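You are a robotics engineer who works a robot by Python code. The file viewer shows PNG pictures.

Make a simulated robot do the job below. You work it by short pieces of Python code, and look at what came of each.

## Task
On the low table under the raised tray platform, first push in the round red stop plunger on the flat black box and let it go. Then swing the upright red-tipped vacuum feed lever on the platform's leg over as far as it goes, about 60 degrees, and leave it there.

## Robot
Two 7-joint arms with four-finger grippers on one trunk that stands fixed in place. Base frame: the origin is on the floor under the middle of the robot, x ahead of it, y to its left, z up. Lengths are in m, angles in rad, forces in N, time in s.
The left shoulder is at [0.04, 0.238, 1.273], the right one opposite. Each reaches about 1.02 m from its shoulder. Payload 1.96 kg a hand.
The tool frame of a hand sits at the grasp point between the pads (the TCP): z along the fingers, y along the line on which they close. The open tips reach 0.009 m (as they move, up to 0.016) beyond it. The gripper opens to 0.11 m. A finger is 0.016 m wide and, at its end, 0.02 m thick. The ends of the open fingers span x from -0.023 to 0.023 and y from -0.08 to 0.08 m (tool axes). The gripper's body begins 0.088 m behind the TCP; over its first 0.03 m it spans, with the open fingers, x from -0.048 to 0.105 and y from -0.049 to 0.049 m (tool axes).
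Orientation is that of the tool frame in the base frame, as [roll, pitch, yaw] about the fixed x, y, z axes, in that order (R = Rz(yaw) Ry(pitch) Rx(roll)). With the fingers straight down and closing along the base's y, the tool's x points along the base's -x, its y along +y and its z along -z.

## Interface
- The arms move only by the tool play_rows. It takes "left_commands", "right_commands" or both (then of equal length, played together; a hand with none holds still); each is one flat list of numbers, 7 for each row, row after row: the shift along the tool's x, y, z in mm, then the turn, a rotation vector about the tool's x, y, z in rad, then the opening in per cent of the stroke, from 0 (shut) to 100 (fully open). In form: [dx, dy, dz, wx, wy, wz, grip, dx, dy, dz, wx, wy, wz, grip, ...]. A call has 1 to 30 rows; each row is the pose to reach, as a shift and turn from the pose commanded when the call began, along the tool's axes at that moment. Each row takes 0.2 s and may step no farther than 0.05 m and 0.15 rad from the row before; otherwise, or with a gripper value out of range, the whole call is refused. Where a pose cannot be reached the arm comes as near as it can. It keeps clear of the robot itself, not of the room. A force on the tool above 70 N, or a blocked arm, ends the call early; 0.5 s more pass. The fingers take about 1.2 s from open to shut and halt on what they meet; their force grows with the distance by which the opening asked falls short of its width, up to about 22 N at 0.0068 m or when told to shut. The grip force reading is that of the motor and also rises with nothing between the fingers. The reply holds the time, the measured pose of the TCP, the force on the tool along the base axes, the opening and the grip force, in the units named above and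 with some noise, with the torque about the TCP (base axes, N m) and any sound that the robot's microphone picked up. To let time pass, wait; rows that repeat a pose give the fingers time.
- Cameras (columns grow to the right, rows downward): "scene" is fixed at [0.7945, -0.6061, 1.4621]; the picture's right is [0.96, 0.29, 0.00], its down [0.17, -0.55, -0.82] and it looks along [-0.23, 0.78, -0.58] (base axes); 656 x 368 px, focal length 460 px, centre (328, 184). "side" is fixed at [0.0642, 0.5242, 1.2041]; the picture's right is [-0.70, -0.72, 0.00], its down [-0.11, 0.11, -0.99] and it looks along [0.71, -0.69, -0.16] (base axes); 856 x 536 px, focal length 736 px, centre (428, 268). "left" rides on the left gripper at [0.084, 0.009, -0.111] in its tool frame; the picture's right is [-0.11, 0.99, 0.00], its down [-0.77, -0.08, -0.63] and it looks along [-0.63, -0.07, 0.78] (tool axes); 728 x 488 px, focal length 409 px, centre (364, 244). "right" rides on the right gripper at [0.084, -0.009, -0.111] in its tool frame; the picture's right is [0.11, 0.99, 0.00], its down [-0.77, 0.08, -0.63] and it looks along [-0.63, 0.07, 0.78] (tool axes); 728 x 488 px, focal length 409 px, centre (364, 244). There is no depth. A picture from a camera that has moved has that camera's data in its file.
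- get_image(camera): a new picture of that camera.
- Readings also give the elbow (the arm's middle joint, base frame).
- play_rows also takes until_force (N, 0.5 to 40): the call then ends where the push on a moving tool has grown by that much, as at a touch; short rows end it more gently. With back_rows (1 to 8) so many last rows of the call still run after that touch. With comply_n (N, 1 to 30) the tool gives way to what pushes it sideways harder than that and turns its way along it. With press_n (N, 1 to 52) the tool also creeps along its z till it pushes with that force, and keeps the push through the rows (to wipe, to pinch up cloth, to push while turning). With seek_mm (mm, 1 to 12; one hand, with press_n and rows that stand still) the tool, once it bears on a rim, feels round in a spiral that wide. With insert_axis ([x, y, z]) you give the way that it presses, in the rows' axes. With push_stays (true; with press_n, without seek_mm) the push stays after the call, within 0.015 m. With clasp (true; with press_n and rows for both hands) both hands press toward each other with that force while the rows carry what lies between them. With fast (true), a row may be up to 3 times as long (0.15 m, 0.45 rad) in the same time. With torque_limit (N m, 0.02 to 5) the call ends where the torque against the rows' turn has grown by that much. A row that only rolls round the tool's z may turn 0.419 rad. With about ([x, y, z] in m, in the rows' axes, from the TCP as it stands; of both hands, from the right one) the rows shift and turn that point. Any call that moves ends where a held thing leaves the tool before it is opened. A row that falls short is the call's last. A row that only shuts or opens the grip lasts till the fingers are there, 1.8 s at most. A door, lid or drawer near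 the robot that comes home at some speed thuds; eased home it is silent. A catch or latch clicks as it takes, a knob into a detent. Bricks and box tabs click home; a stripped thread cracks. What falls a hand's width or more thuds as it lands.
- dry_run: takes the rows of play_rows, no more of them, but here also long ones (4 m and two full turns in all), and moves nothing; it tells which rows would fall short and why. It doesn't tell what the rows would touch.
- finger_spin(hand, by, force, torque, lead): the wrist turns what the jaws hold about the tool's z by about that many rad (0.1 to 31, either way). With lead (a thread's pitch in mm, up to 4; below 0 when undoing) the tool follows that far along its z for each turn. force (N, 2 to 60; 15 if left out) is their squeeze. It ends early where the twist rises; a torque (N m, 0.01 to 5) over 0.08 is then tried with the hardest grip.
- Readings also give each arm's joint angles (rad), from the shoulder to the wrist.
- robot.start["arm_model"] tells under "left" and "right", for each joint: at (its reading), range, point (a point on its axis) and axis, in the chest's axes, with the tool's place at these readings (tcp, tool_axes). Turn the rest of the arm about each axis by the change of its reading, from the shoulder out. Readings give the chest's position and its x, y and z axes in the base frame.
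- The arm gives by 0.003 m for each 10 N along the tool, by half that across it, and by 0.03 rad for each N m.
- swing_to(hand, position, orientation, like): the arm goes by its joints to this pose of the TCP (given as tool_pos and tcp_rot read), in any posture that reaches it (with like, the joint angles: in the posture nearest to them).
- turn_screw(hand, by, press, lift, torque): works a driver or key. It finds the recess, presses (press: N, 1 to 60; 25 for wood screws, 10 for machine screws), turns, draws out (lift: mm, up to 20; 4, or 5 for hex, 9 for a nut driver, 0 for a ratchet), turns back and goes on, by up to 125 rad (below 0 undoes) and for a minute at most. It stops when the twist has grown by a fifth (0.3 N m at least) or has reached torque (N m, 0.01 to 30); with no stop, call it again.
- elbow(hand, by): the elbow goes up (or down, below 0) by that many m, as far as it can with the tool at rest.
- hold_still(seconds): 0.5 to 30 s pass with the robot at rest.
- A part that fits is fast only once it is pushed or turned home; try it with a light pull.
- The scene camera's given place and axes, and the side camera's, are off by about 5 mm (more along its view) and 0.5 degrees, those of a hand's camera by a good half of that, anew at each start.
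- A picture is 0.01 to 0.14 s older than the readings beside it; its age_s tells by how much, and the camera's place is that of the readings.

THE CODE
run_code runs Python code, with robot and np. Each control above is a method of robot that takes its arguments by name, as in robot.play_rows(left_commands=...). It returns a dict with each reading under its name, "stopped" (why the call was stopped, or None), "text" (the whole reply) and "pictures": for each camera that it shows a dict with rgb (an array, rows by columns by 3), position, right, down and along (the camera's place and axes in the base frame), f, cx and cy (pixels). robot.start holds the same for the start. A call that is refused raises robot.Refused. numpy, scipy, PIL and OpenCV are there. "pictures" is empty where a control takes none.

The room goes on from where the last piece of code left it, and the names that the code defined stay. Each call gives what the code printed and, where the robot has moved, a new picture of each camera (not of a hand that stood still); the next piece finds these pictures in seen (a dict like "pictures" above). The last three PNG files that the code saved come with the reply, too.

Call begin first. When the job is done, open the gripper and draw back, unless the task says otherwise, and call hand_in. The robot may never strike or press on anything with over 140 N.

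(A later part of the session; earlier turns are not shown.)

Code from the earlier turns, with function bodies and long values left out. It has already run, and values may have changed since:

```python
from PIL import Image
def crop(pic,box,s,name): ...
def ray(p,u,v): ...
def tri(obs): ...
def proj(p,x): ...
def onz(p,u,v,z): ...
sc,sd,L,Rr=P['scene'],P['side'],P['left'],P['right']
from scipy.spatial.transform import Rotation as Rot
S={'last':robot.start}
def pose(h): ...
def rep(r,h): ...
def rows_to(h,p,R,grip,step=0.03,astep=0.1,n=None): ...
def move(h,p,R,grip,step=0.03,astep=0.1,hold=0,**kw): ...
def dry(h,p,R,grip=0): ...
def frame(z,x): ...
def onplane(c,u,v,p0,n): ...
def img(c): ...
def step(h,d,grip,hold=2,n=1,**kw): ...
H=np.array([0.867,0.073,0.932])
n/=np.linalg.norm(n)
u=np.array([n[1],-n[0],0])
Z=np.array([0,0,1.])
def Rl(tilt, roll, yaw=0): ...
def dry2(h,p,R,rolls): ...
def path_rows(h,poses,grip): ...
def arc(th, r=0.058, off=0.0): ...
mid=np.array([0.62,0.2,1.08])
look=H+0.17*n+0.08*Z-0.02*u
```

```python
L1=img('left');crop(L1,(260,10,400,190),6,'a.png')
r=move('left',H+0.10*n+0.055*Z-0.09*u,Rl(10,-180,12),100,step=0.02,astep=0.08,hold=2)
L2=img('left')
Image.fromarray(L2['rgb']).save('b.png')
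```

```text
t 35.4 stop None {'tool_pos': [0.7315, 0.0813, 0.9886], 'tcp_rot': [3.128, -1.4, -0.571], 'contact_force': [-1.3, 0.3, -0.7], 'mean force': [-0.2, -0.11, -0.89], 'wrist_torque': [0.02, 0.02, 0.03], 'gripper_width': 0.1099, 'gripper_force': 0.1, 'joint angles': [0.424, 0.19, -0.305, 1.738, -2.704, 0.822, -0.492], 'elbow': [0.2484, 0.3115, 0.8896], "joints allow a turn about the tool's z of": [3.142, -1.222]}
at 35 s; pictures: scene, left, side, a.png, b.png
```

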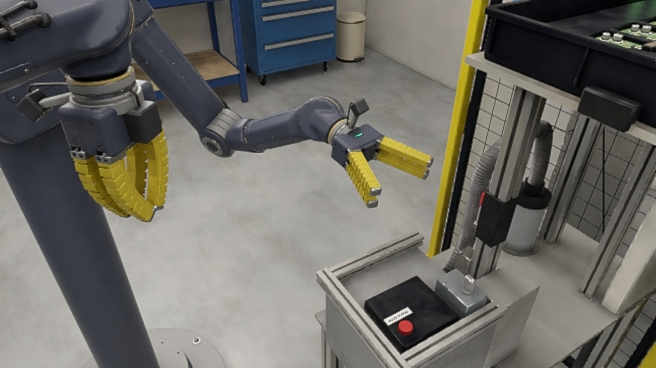

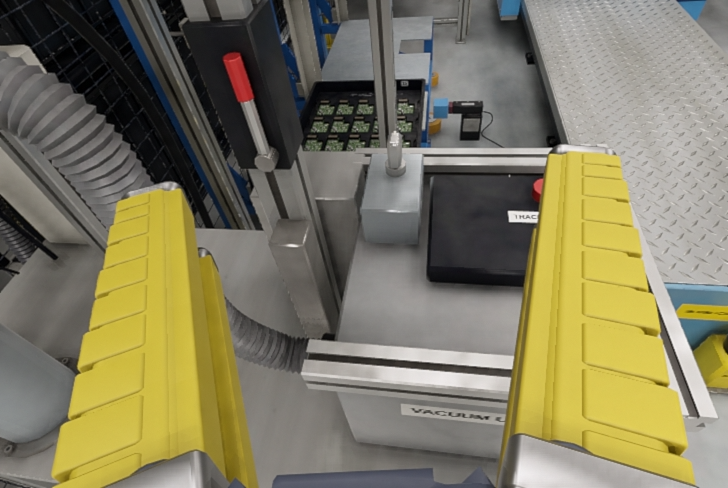

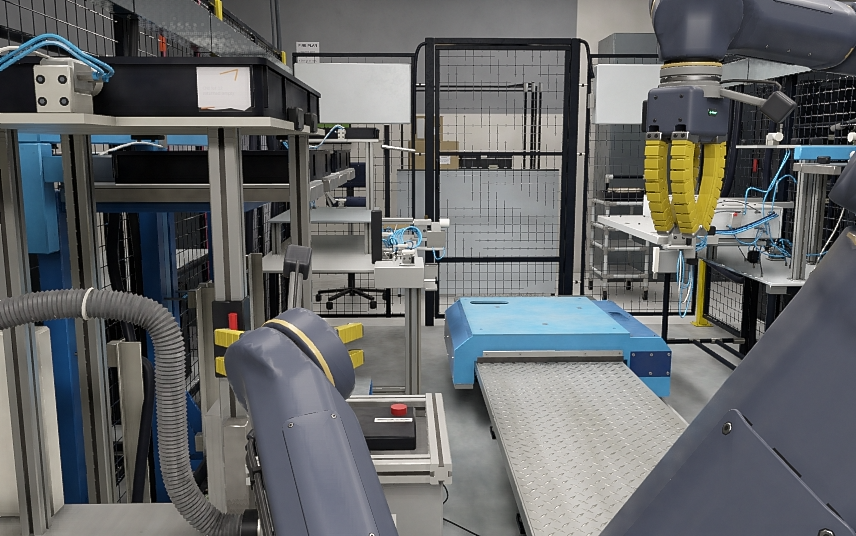

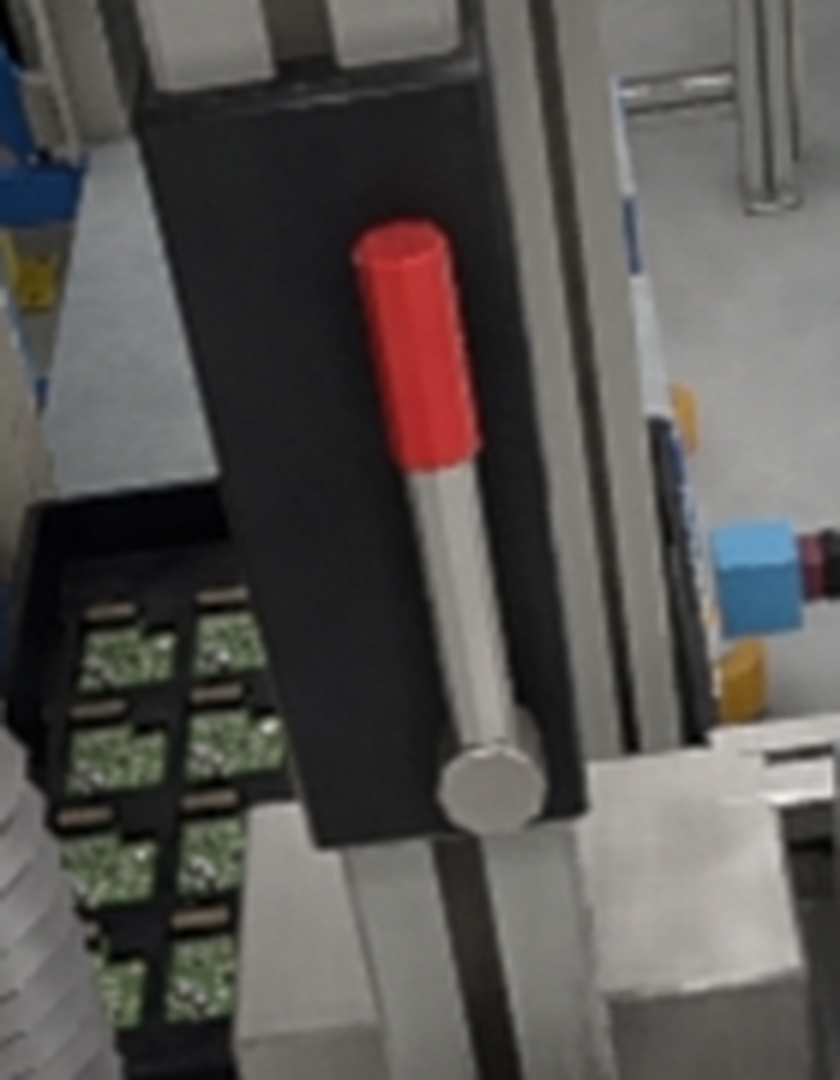

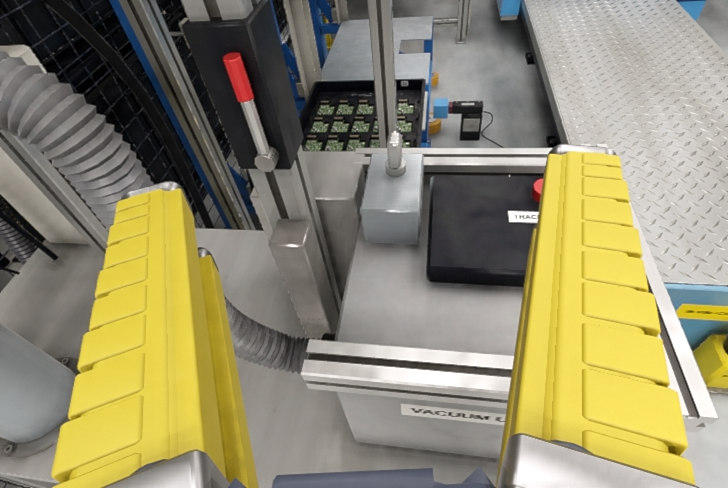

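```python
crop(L2,(170,0,320,190),6,'a.png')
def loc(x): d=np.array(x)-H;return np.round([d@u,d@n,d[2]],4)
a1=lambda x,y:(260+x/6,10+y/6)
for nm,p1,p2 in [('tip',a1(402,243),(231.5,56.5)),('hub',a1(490,790),(264.5,163)),('redlow',a1(440,470),(245,101))]:
    x,e=tri([(L1,*p1),(L2,*p2)]);print(nm,x,e,loc(x))
```

```text
tip [0.8816 0.0671 0.9946] [0.0001, 0.0001] [ 0.0063 -0.0144  0.0626]
hub [0.88   0.07   0.9239] [0.0001, 0.0001] [ 0.0072 -0.0112 -0.0081]
redlow [0.8803 0.0686 0.9687] [0.0003, 0.0003] [ 0.0064 -0.0125  0.0367]
at 35 s; pictures: a.png
```

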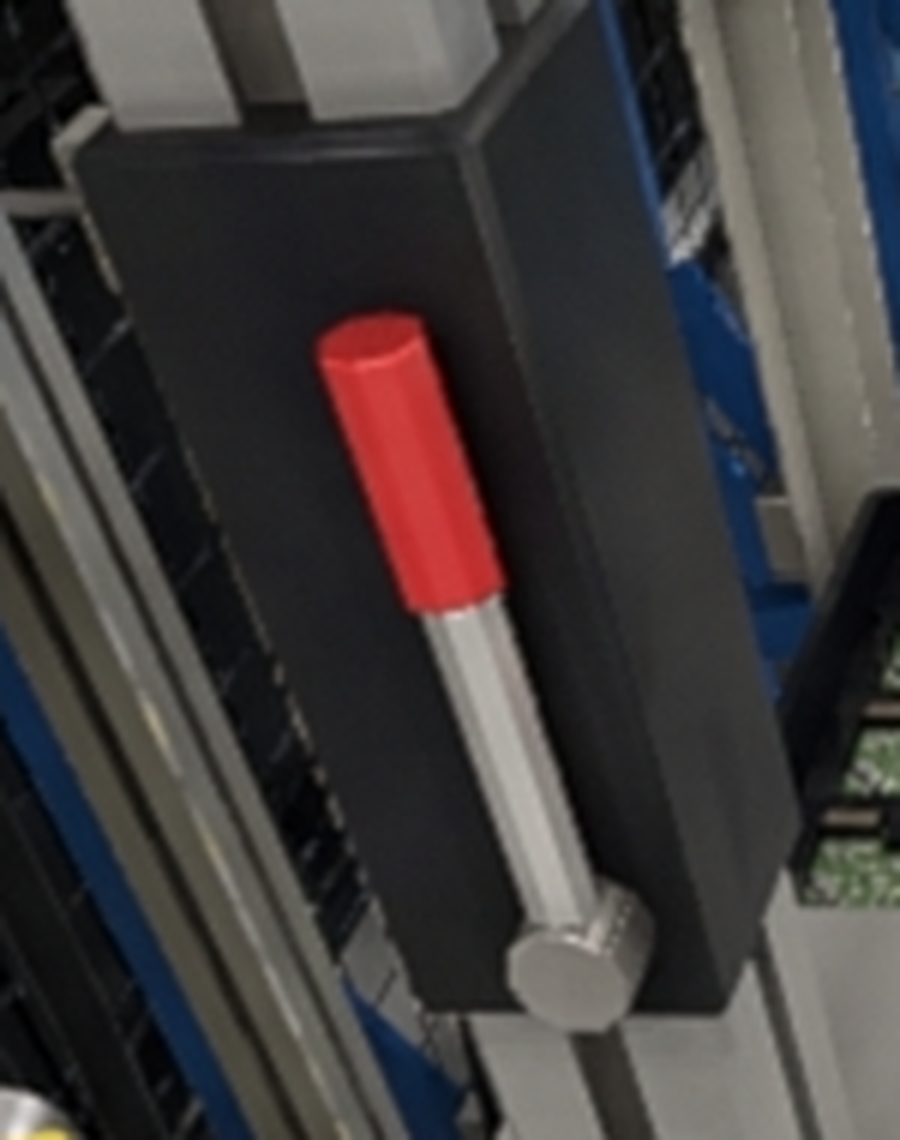

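```python
a2=lambda x,y:(170+x/6,y/6)
pts={}
for nm,p1,p2 in [('tip',a1(402,243),a2(371,338)),('hub',a1(490,790),a2(570,979)),('TL',a1(137,118),a2(75,168)),('TR',a1(480,82),a2(465,155)),('BL',a1(316,848),a2(427,1010)),('BR',a1(586,815),a2(722,1013)),
   ('blockFL',(339,217),(271,245)),('blockFR',(371,213),(303,247)),('toggle',(426.5,110),(395.5,134)),('railend',(405,293),(303,351))]:
    x,e=tri([(L1,*p1),(L2,*p2)]);pts[nm]=x;print(nm,x,e,loc(x))
print('3 views tip',tri([(L1,*a1(402,243)),(L2,*a2(371,338)),(L,347,437)]),'hub',tri([(L1,*a1(490,790)),(L2,*a2(570,979)),(L,348.5,389.5)]))
for k in ('TL','BL'):
    d=pts[k]-pts[k[0]+'R'];print(np.degrees(np.arctan2(d[1],d[0])),np.linalg.norm(d))
print('rail dir',onz(L1,405,283,0.842),onz(L1,700,250,0.842), onz(L2,308,340,0.842),onz(L2,515,356,0.842))
for c,w in((L1,15.3),(L2,18)):
    print('dia',(pts['tip']-np.array(c['position']))@np.array(c['along'])*w/c['f'])
```

```text
tip [0.8819 0.0668 0.9944] [0.0002, 0.0002] [ 0.0063 -0.0149  0.0624]
hub [0.8805 0.0696 0.9233] [0.0, 0.0] [ 0.0073 -0.0119 -0.0087]
TL [0.9056 0.0817 1.0082] [0.0003, 0.0003] [ 0.0337 -0.0208  0.0762]
TR [0.8796 0.0539 1.0072] [0.0, 0.0] [-0.0044 -0.0225  0.0752]
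BL [0.9072 0.081  0.9092] [0.0002, 0.0002] [ 0.0343 -0.0224 -0.0228]
BR [0.8804 0.0537 0.9099] [0.0001, 0.0001] [-0.0039 -0.0232 -0.0221]
blockFL [0.8825 0.0868 0.8496] [0.0004, 0.0004] [ 0.0207 -0.001  -0.0824]
blockFR [0.858  0.069  0.8557] [0.0001, 0.0001] [-0.0092  0.0034 -0.0763]
toggle [ 0.8812 -0.0406  0.8946] [0.0, 0.0] [-0.0694 -0.0911 -0.0374]
railend [0.7848 0.1109 0.8474] [0.0011, 0.0011] [-0.0322  0.0846 -0.0846]
3 views tip (array([0.8816, 0.0671, 0.9948]), [0.0004, 0.0002, 0.0005]) hub (array([0.8824, 0.0682, 0.9227]), [0.0009, 0.0012, 0.0019])
46.91624437249646 0.038076764568434576
45.529520778630065 0.03826251429271217
rail dir [0.7923 0.1013 0.842 ] [ 0.6346 -0.0667  0.842 ] [0.7941 0.1036 0.842 ] [0.7038 0.0043 0.842 ]
dia 0.010297012489008307
dia 0.009938666145578898
at 35 s; pictures: none, as the robot has not moved
```

```python
ang=np.radians(46.6);u=np.array([np.cos(ang),np.sin(ang),0]);n=np.array([-u[1],u[0],0])
H=np.array([0.8817,0.067,0.9233])
print('hose',[loc(tri(o)[0]) for o in ([(L1,213,107),(L2,70,115)],[(L1,253,185),(L2,135,190)])])
p,R=pose('left')
r=move('left',p,R,45,hold=4)
Rt=Rl(10,-180,5)
tg=H+0.065*n-0.015*u+0.055*Z
dry('left',tg,Rt,45)
r=move('left',tg,Rt,45,step=0.012,astep=0.05,hold=2)
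L3=img('left');crop(L3,(200,30,520,290),3,'a.png');crop(img('scene'),(400,140,530,270),7,'b.png')
```

```text
hose [array([0.0693, 0.052 , 0.0687]), array([0.0646, 0.0515, 0.0118])]
t 37.5 stop None {'tool_pos': [0.7315, 0.0816, 0.9885], 'tcp_rot': [3.129, -1.401, -0.574], 'contact_force': [-0.5, -0.4, 0.2], 'mean force': [0.15, -0.12, -0.03], 'wrist_torque': [0.0, 0.0, -0.01], 'gripper_width': 0.0514, 'gripper_force': 3.4, 'joint angles': [0.424, 0.19, -0.305, 1.738, -2.704, 0.822, -0.492], 'elbow': [0.2484, 0.3115, 0.8896], "joints allow a turn about the tool's z of": [3.142, -1.222]}
every row is in reach
t 39.6 stop None {'tool_pos': [0.8248, 0.1022, 0.9766], 'tcp_rot': [-3.141, -1.4, -0.673], 'contact_force': [0.7, -0.6, -0.2], 'mean force': [0.21, -0.02, 0.47], 'wrist_torque': [-0.02, -0.01, 0.0], 'gripper_width': 0.0514, 'gripper_force': 3.3, 'joint angles': [0.646, 0.251, -0.398, 1.332, -2.194, 0.663, -0.819], 'elbow': [0.3223, 0.3336, 0.9475], "joints allow a turn about the tool's z of": [3.665, -2.967]}
at 40 s; pictures: scene, left, side, a.png, b.png
```

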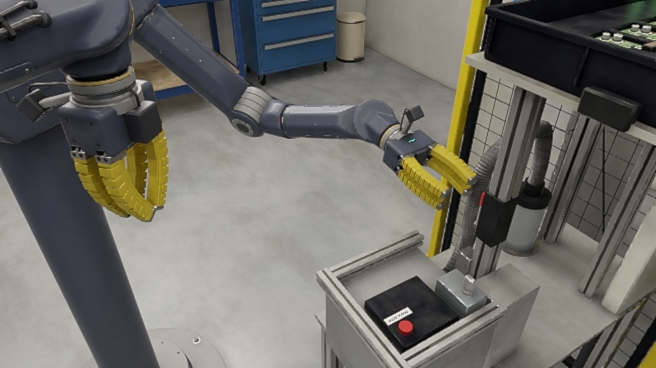

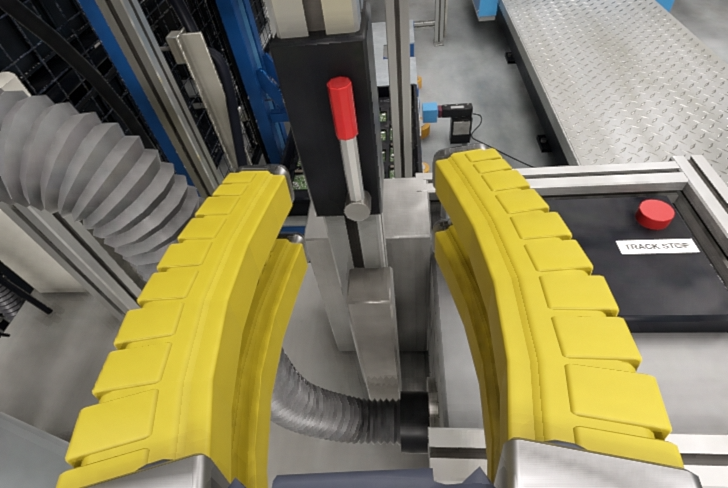

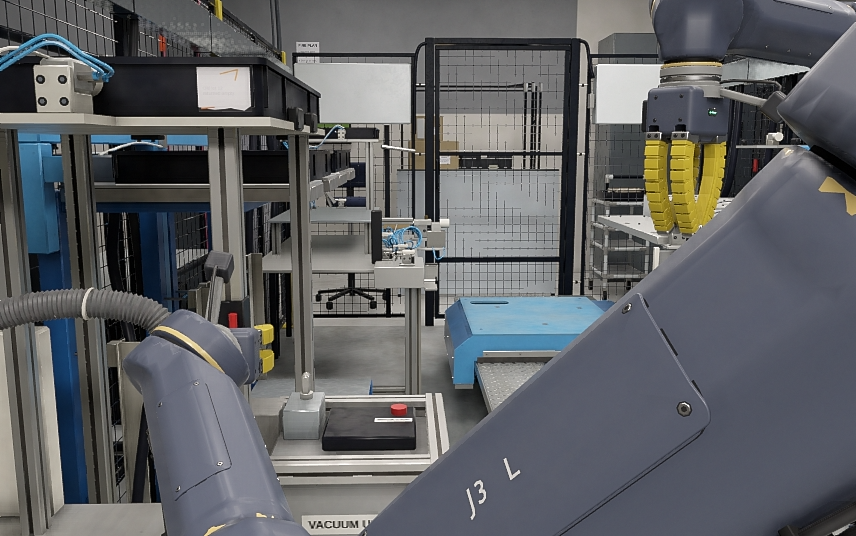

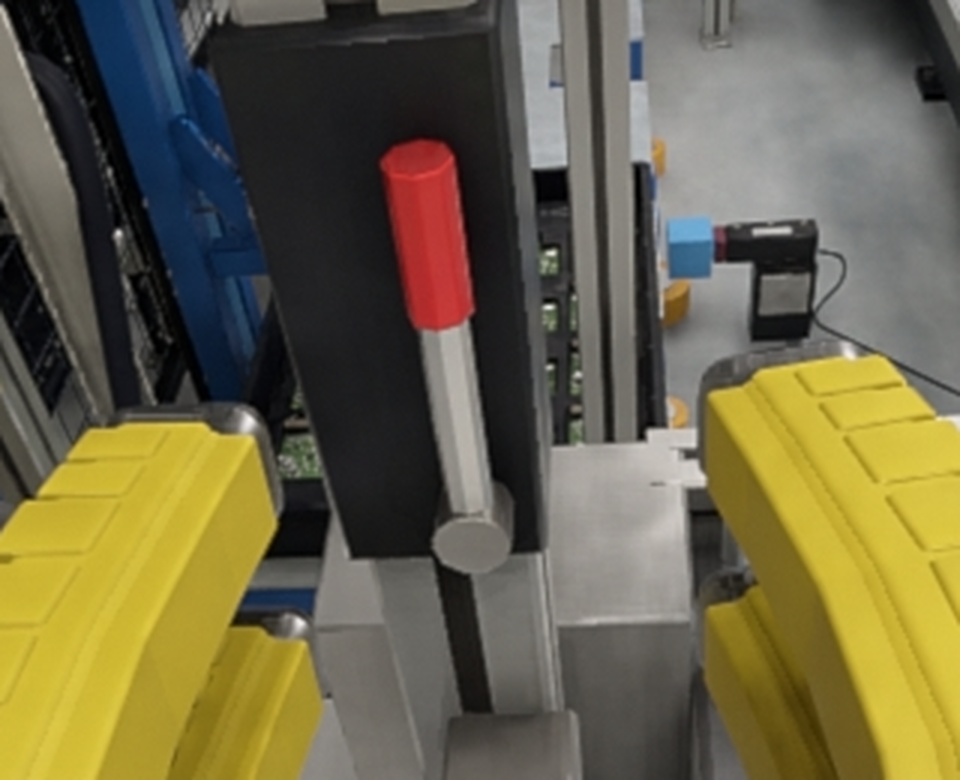

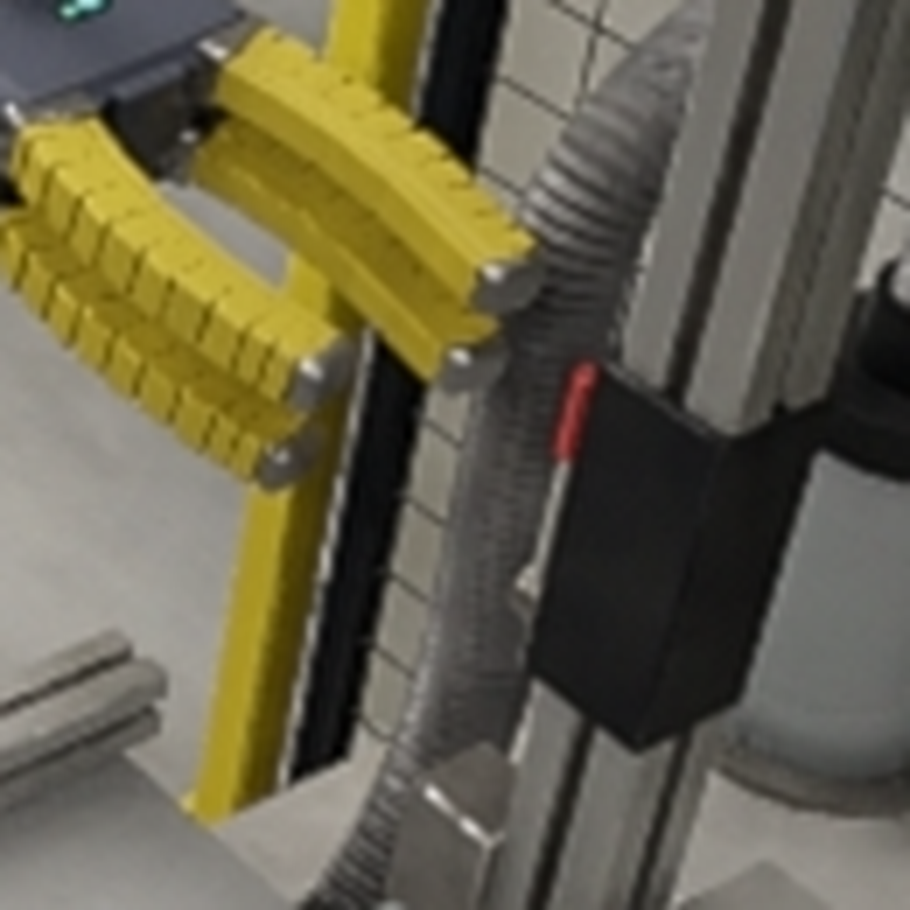

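```python
a3=lambda x,y:(200+x/3,30+y/3)
for nm,o in [('tip',[(L1,*a1(402,243)),(L2,*a2(371,338)),(L3,*a3(419,160))]),('hub',[(L1,*a1(490,790)),(L2,*a2(570,979)),(L3,*a3(471,544))]),('BL',[(L1,*a1(316,848)),(L2,*a2(427,1010)),(L3,*a3(351,557))]),('TR',[(L1,*a1(480,82)),(L2,*a2(465,155)),(L3,*a3(491,33))])]:
    x,e=tri(o);print(nm,x,e,loc(x))
p,R=pose('left');print(loc(p),np.round(np.array([u,n,Z])@R,3))
for nm,uv,x in [('Lin',a3(250,408),0.022),('Lout',a3(118,412),0.022),('Lyel_in',a3(252,437),0.023),('Lyel_out',a3(85,428),0.023),('Rin',a3(708,368),0.022),('Rout',a3(850,343),0.022),('Lbulge',(160,265),0.023),('Lbulge2',(100,368),0.023),('Lbase',(60,480),0.023)]:
    q=onplane(L3,*uv,p+R[:,0]*x,R[:,0]);print(nm,np.round(R.T@(q-p),4),loc(q))
for uv in [(200,200),(160,150)]:
    q=onplane(L3,*uv,H+0.05*n,n);print('hose edge',loc(q))
for uv in [(268,145),(285,205),(300,255),(325,287)]:
    q=onplane(L1,*uv,H+0.05*n,n);print('hose edge L1',loc(q))
```

```text
tip [0.8828 0.0667 0.9942] [0.0005, 0.0001, 0.0005] [ 0.0005 -0.001   0.0709]
hub [0.8814 0.0695 0.9228] [0.0004, 0.0001, 0.0005] [ 0.0016  0.0019 -0.0005]
BL [0.908  0.081  0.9088] [0.0004, 0.0003, 0.0005] [ 0.0282 -0.0095 -0.0145]
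TR [0.8807 0.0536 1.0071] [0.0005, 0.0002, 0.0006] [-0.0104 -0.0085  0.0838]
[-0.0135  0.0655  0.0533] [[ 0.014 -0.996  0.084]
 [-0.169 -0.085 -0.982]
 [ 0.985 -0.    -0.17 ]]
Lin [ 0.022  -0.0256  0.0086] [0.0131 0.0555 0.0735]
Lout [ 0.022  -0.0409  0.0108] [0.0284 0.0547 0.0732]
Lyel_in [ 0.023  -0.0239  0.0003] [0.0106 0.0634 0.0759]
Lyel_out [ 0.023  -0.043   0.0058] [0.0301 0.0596 0.075 ]
Rin [0.022  0.0235 0.0075] [-0.036   0.0524  0.0737]
Rout [0.022  0.0387 0.01  ] [-0.051   0.0486  0.0733]
Lbulge [ 0.023  -0.0482 -0.0378] [0.0316 0.1028 0.0824]
Lbulge2 [ 0.023  -0.0482 -0.0663] [0.0293 0.1308 0.0872]
Lbase [ 0.023  -0.0442 -0.0857] [0.0237 0.1495 0.0905]
hose edge [0.0517 0.05   0.055 ]
hose edge [0.0561 0.05   0.0782]
hose edge L1 [0.0453 0.05   0.037 ]
hose edge L1 [ 0.048   0.05   -0.0174]
hose edge L1 [ 0.0503  0.05   -0.0772]
hose edge L1 [ 0.0378  0.05   -0.1282]
at 40 s; pictures: none, as the robot has not moved
```

```python
H=np.array([0.8824,0.0673,0.9230])
Ft=np.array([0.015,-0.024,0.008])
Rt=Rl(7,-180,12)
def tcp_for(F,R): return H+F[0]*u+F[1]*n+F[2]*Z-R@Ft
dry('left',tcp_for([0.009,-0.008,0.06],Rt),Rt,45)
r=move('left',tcp_for([0.009,0.04,0.060],Rt),Rt,45,step=0.008,astep=0.04)
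r=move('left',tcp_for([0.009,0.012,0.060],Rt),Rt,45,step=0.004,until_force=3)
p,R=pose('left');print(loc(p+R@Ft))
L4=img('left');crop(L4,(200,70,480,290),4,'a.png');crop(img('scene'),(430,160,530,260),9,'b.png')
```

```text
every row is in reach
t 40.9 stop None {'tool_pos': [0.8385, 0.0852, 0.9698], 'tcp_rot': [3.14, -1.442, -0.541], 'contact_force': [-0.1, -0.5, 0.3], 'wrist_torque': [-0.06, 0.03, -0.03], 'gripper_width': 0.0514, 'gripper_force': 3.3, 'joint angles': [0.611, 0.14, -0.332, 1.316, -2.417, 0.56, -0.677], 'elbow': [0.3186, 0.2889, 0.9285], "joints allow a turn about the tool's z of": [3.316, -1.745]}
t 42.7 stop None {'tool_pos': [0.8589, 0.0671, 0.9716], 'tcp_rot': [3.135, -1.445, -0.547], 'contact_force': [0.0, 0.0, -0.4], 'wrist_torque': [-0.06, 0.0, 0.05], 'gripper_width': 0.0514, 'gripper_force': 2.9, 'joint angles': [0.668, 0.112, -0.358, 1.213, -2.354, 0.518, -0.721], 'elbow': [0.3402, 0.2771, 0.9452], "joints allow a turn about the tool's z of": [3.491, -1.92]}
[0.0092 0.0122 0.0625]
at 43 s; pictures: scene, left, side, a.png, b.png
```

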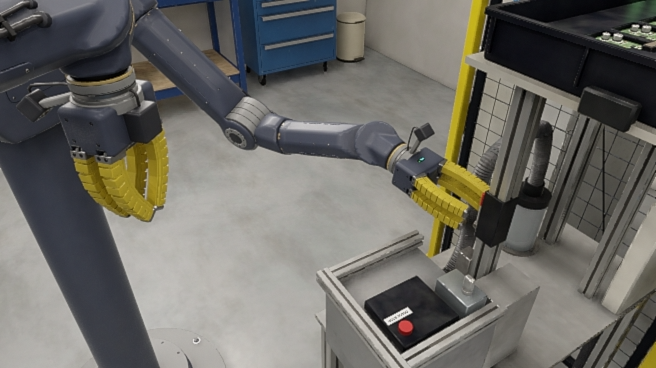

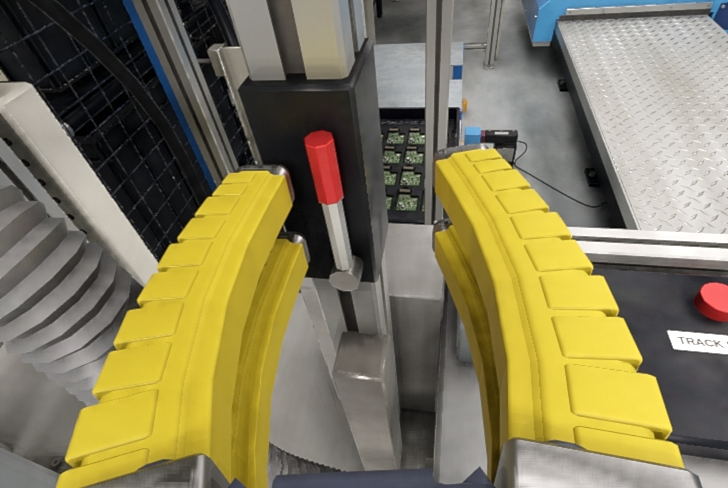

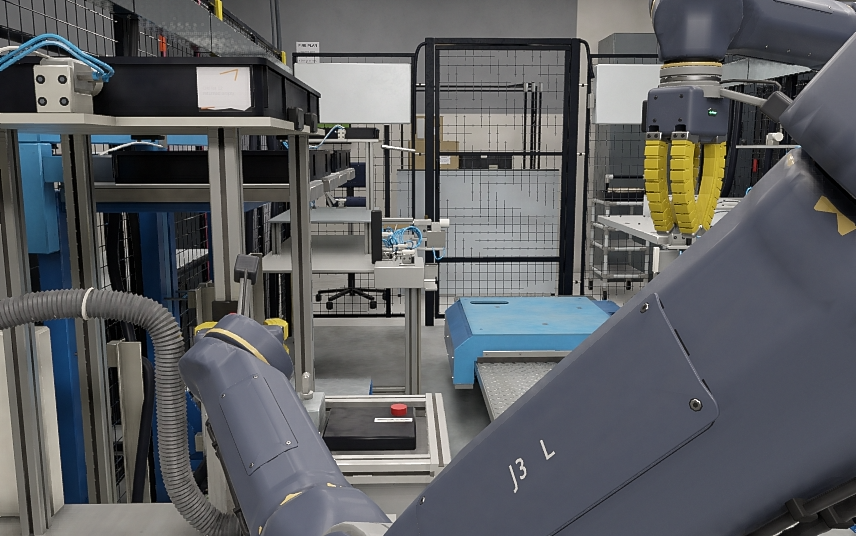

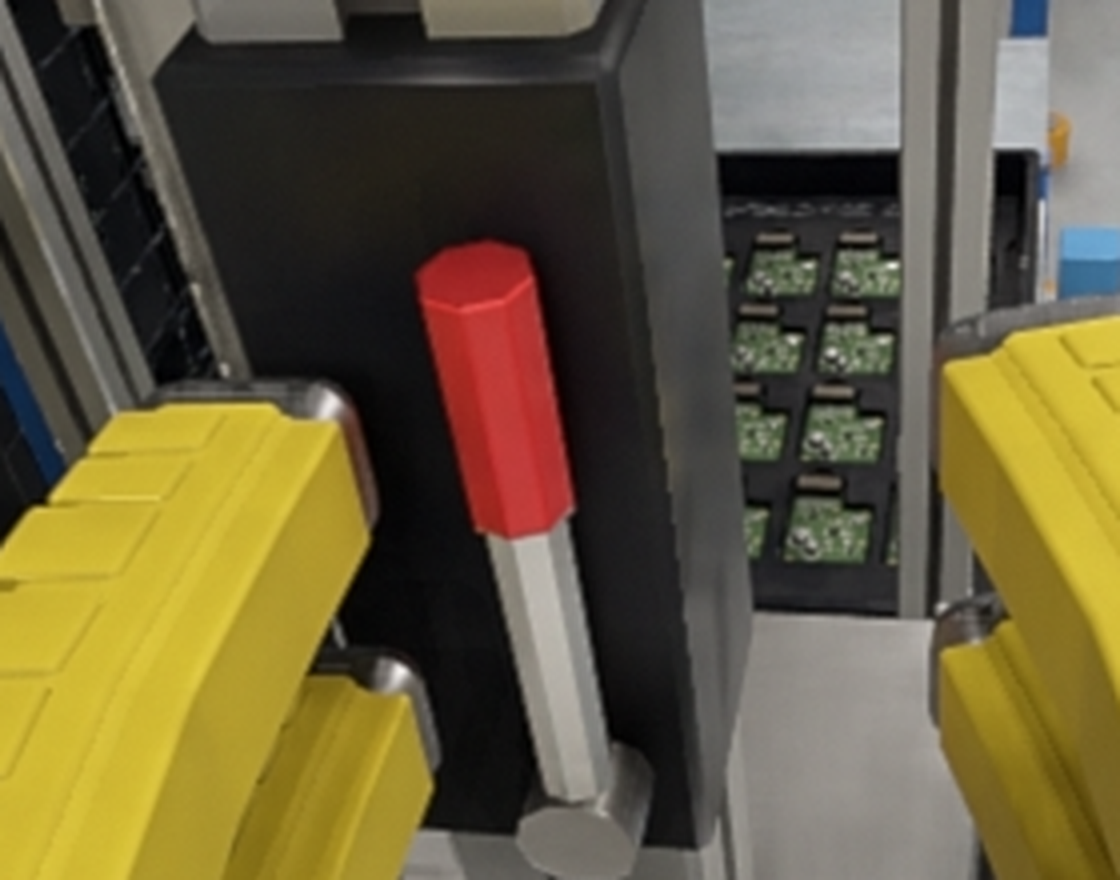

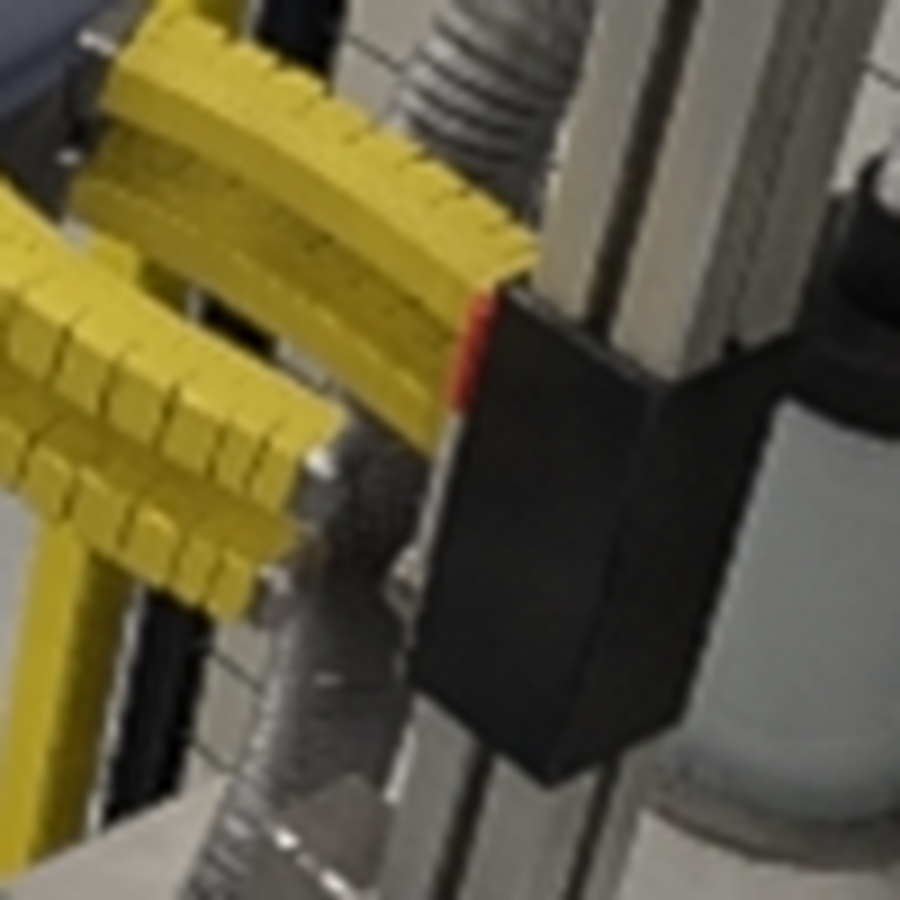

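```python
r,F=step('left',-0.026*n-0.001*Z,45,n=24,hold=0,until_force=2.0)
p,R=pose('left');print(loc(p+R@Ft))
r=robot.hold_still(seconds=0.6);print(r['left_mean force'],r['left_tool_pos'])
if True:
    r,F=step('left',0.0015*n,45,n=1,hold=3)
p,R=pose('left');print(loc(p+R@Ft))
L5=img('left');crop(L5,(200,70,480,310),4,'a.png');crop(img('scene'),(430,160,530,260),9,'b.png')
```

```text
45.2 [0.8653, 0.0615, 0.9693] [-0.1, -0.3, 0.9] 0.0514 stopped in row 10 (left hand): the force on the tool changed by as much as was asked; the commanded pose now lies on the row's line, as far along as the tool got ["stopped in row 10 (left hand): the force on the tool changed by as much as was asked; the commanded pose now lies on the row's line, as far along as the tool got"]
[0.0096 0.0038 0.0602]
[-0.92, 0.13, 0.1] [0.8653, 0.0615, 0.9693]
46.6 [0.8651, 0.0634, 0.9676] [-0.21, 0.18, 0.25] 0.0514 None []
[0.0108 0.0052 0.0584]
at 47 s; pictures: scene, left, side, a.png, b.png
```

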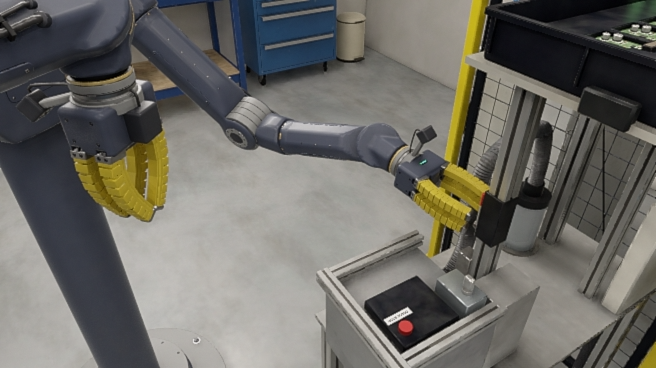

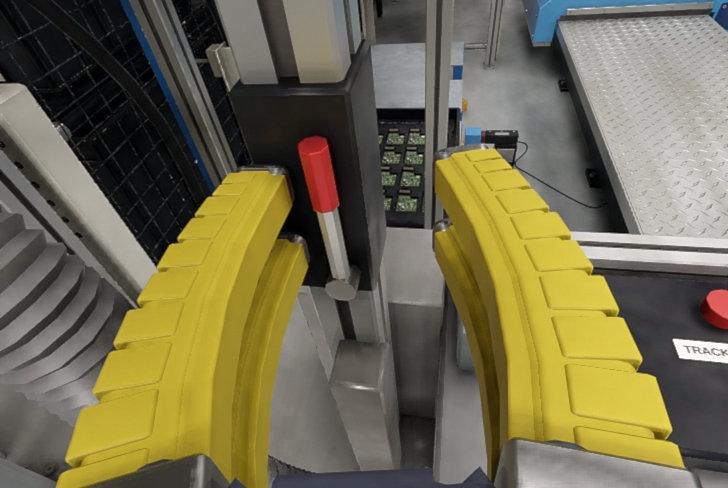

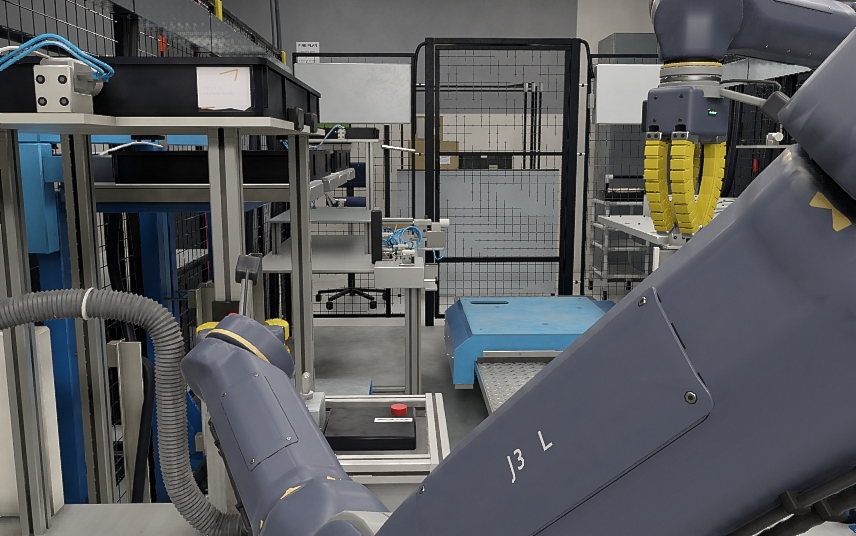

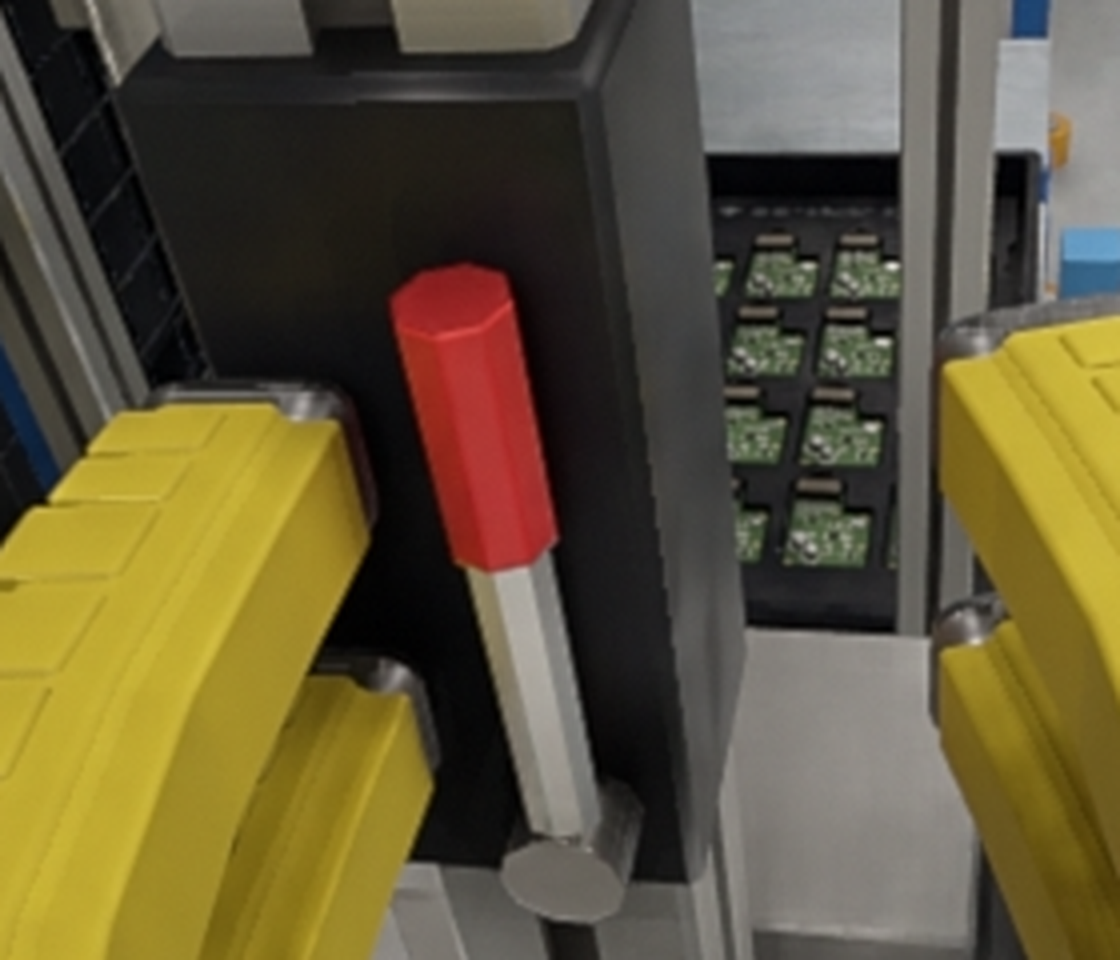

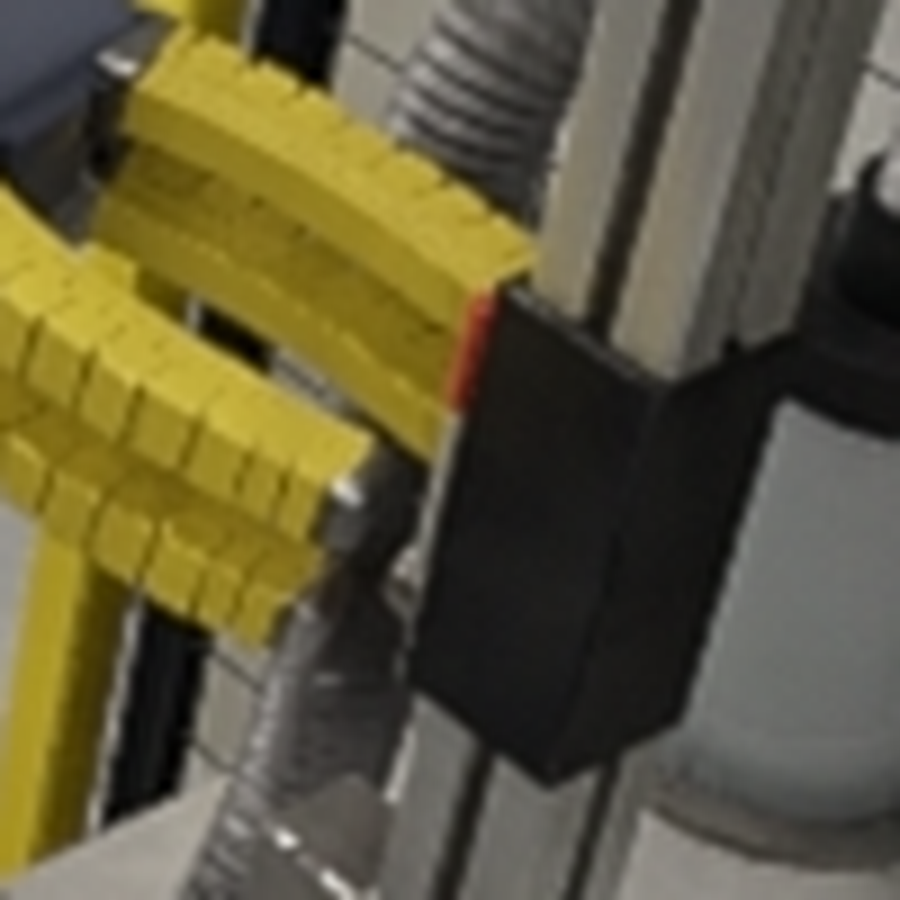

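```python
M=np.array([u,n,Z])
for i in range(10):
    r,F=step('left',-0.0015*n,45,n=1,hold=3)
    p,R=pose('left');print('   ',loc(p+R@Ft),np.round(M@F,2),r['left_wrist_torque'])
    if np.linalg.norm(F)>2.0: break
L5=img('left');crop(L5,(200,70,480,310),4,'a.png');crop(img('scene'),(430,160,530,260),9,'b.png')
```

```text
47.5 [0.8657, 0.0615, 0.9685] [-0.93, 0.83, 0.16] 0.0514 None []
    [0.0098 0.0035 0.0594] [-0.04  1.25  0.16] [-0.03, -0.02, 0.07]
48.4 [0.8655, 0.062, 0.9693] [-2.96, 3.27, 0.19] 0.0516 None []
    [0.0101 0.0041 0.0602] [0.34 4.4  0.19] [-0.04, -0.05, 0.15]
at 48 s; pictures: scene, side, a.png, b.png
```

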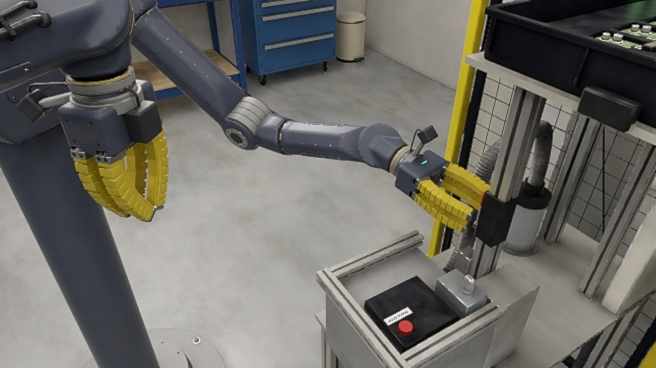

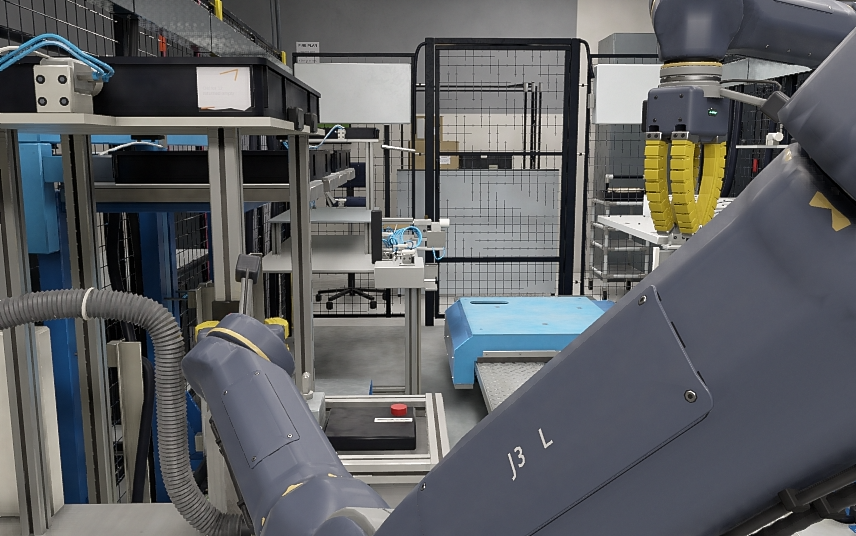

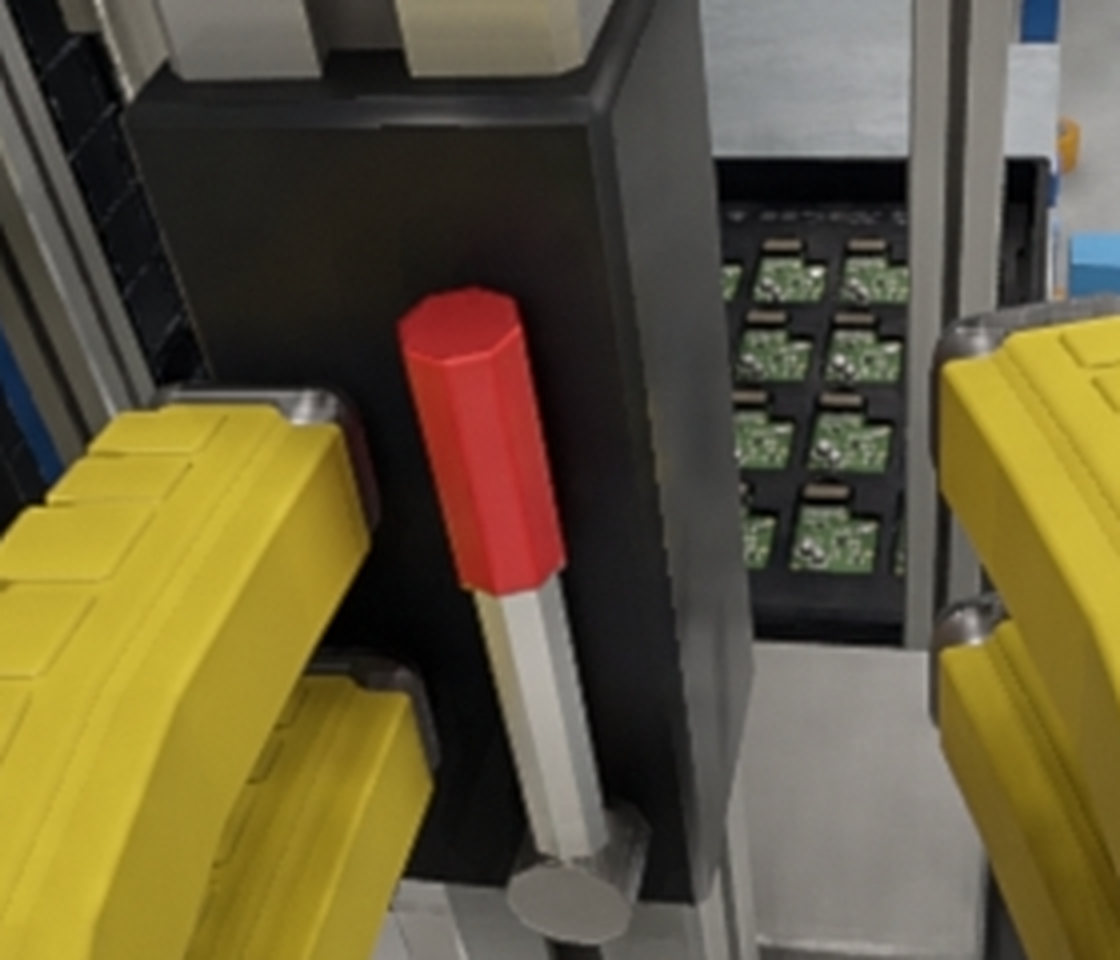

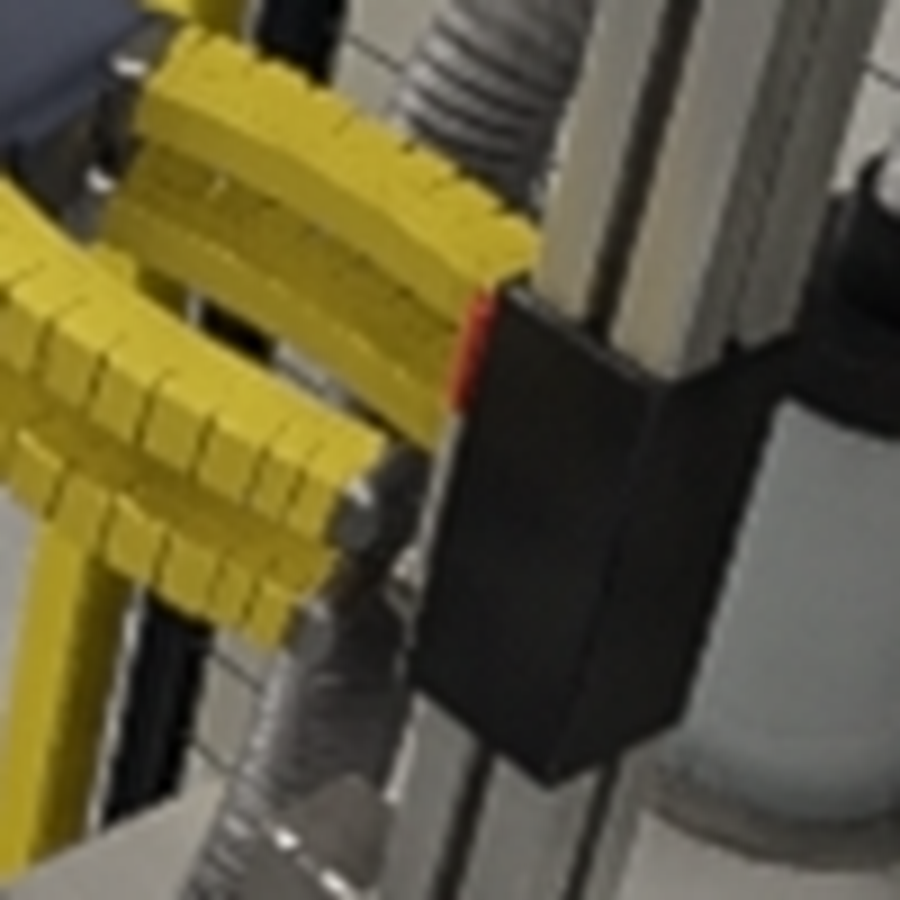

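```python
r,F=step('left',0.003*n,45,n=2,hold=3)
for i in range(10):
    r,F=step('left',-0.0015*u,45,n=1,hold=3)
    p,R=pose('left');print('   ',loc(p+R@Ft),np.round(M@F,2),r['left_wrist_torque'])
    if np.linalg.norm(F)>4.0: break
L6=img('left');crop(L6,(200,70,480,310),4,'a.png');crop(img('scene'),(430,160,530,260),9,'b.png')
```

```text
49.5 [0.8646, 0.0616, 0.9689] [-0.01, -0.09, -0.23] 0.0513 None []
50.4 [0.8623, 0.0621, 0.9688] [-0.05, -0.29, 0.08] 0.0513 None []
    [0.0079 0.0064 0.0596] [-0.25 -0.16  0.08] [0.0, -0.04, -0.02]
51.3 [0.8618, 0.0604, 0.9692] [-0.17, -0.25, 0.25] 0.0513 None []
    [0.0064 0.0056 0.0601] [-0.3  -0.05  0.25] [-0.01, 0.02, -0.01]
52.2 [0.8611, 0.06, 0.9701] [-0.16, 0.25, -0.13] 0.0513 None []
    [0.0056 0.0057 0.0609] [ 0.07  0.29 -0.13] [0.0, 0.0, -0.02]
53.1 [0.8607, 0.058, 0.9696] [-0.15, 0.27, 0.05] 0.0513 None []
    [0.0039 0.0047 0.0605] [0.09 0.29 0.05] [0.0, -0.01, 0.0]
54.0 [0.8594, 0.0568, 0.9697] [0.23, 0.46, 0.1] 0.0513 None []
    [0.0021 0.0049 0.0606] [0.49 0.15 0.1 ] [0.04, 0.01, -0.01]
54.9 [0.8572, 0.0551, 0.9704] [0.74, 1.64, 0.13] 0.0515 None []
    [-0.0007  0.0053  0.0613] [1.7  0.59 0.13] [-0.02, 0.02, 0.0]
55.8 [0.8571, 0.0541, 0.9693] [0.45, 2.42, -0.07] 0.0515 None []
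    [-0.0014  0.0047  0.0601] [ 2.07  1.34 -0.07] [-0.01, -0.02, 0.02]
56.7 [0.8566, 0.0536, 0.9693] [1.01, 2.68, 0.23] 0.0515 None []
    [-0.0022  0.0047  0.0602] [2.64 1.11 0.23] [0.01, 0.0, 0.03]
57.6 [0.8558, 0.0538, 0.9706] [2.46, 3.08, 0.75] 0.0518 None []
    [-0.0026  0.0055  0.0615] [3.93 0.33 0.75] [0.07, -0.02, 0.03]
at 58 s; pictures: scene, left, side, a.png, b.png
```

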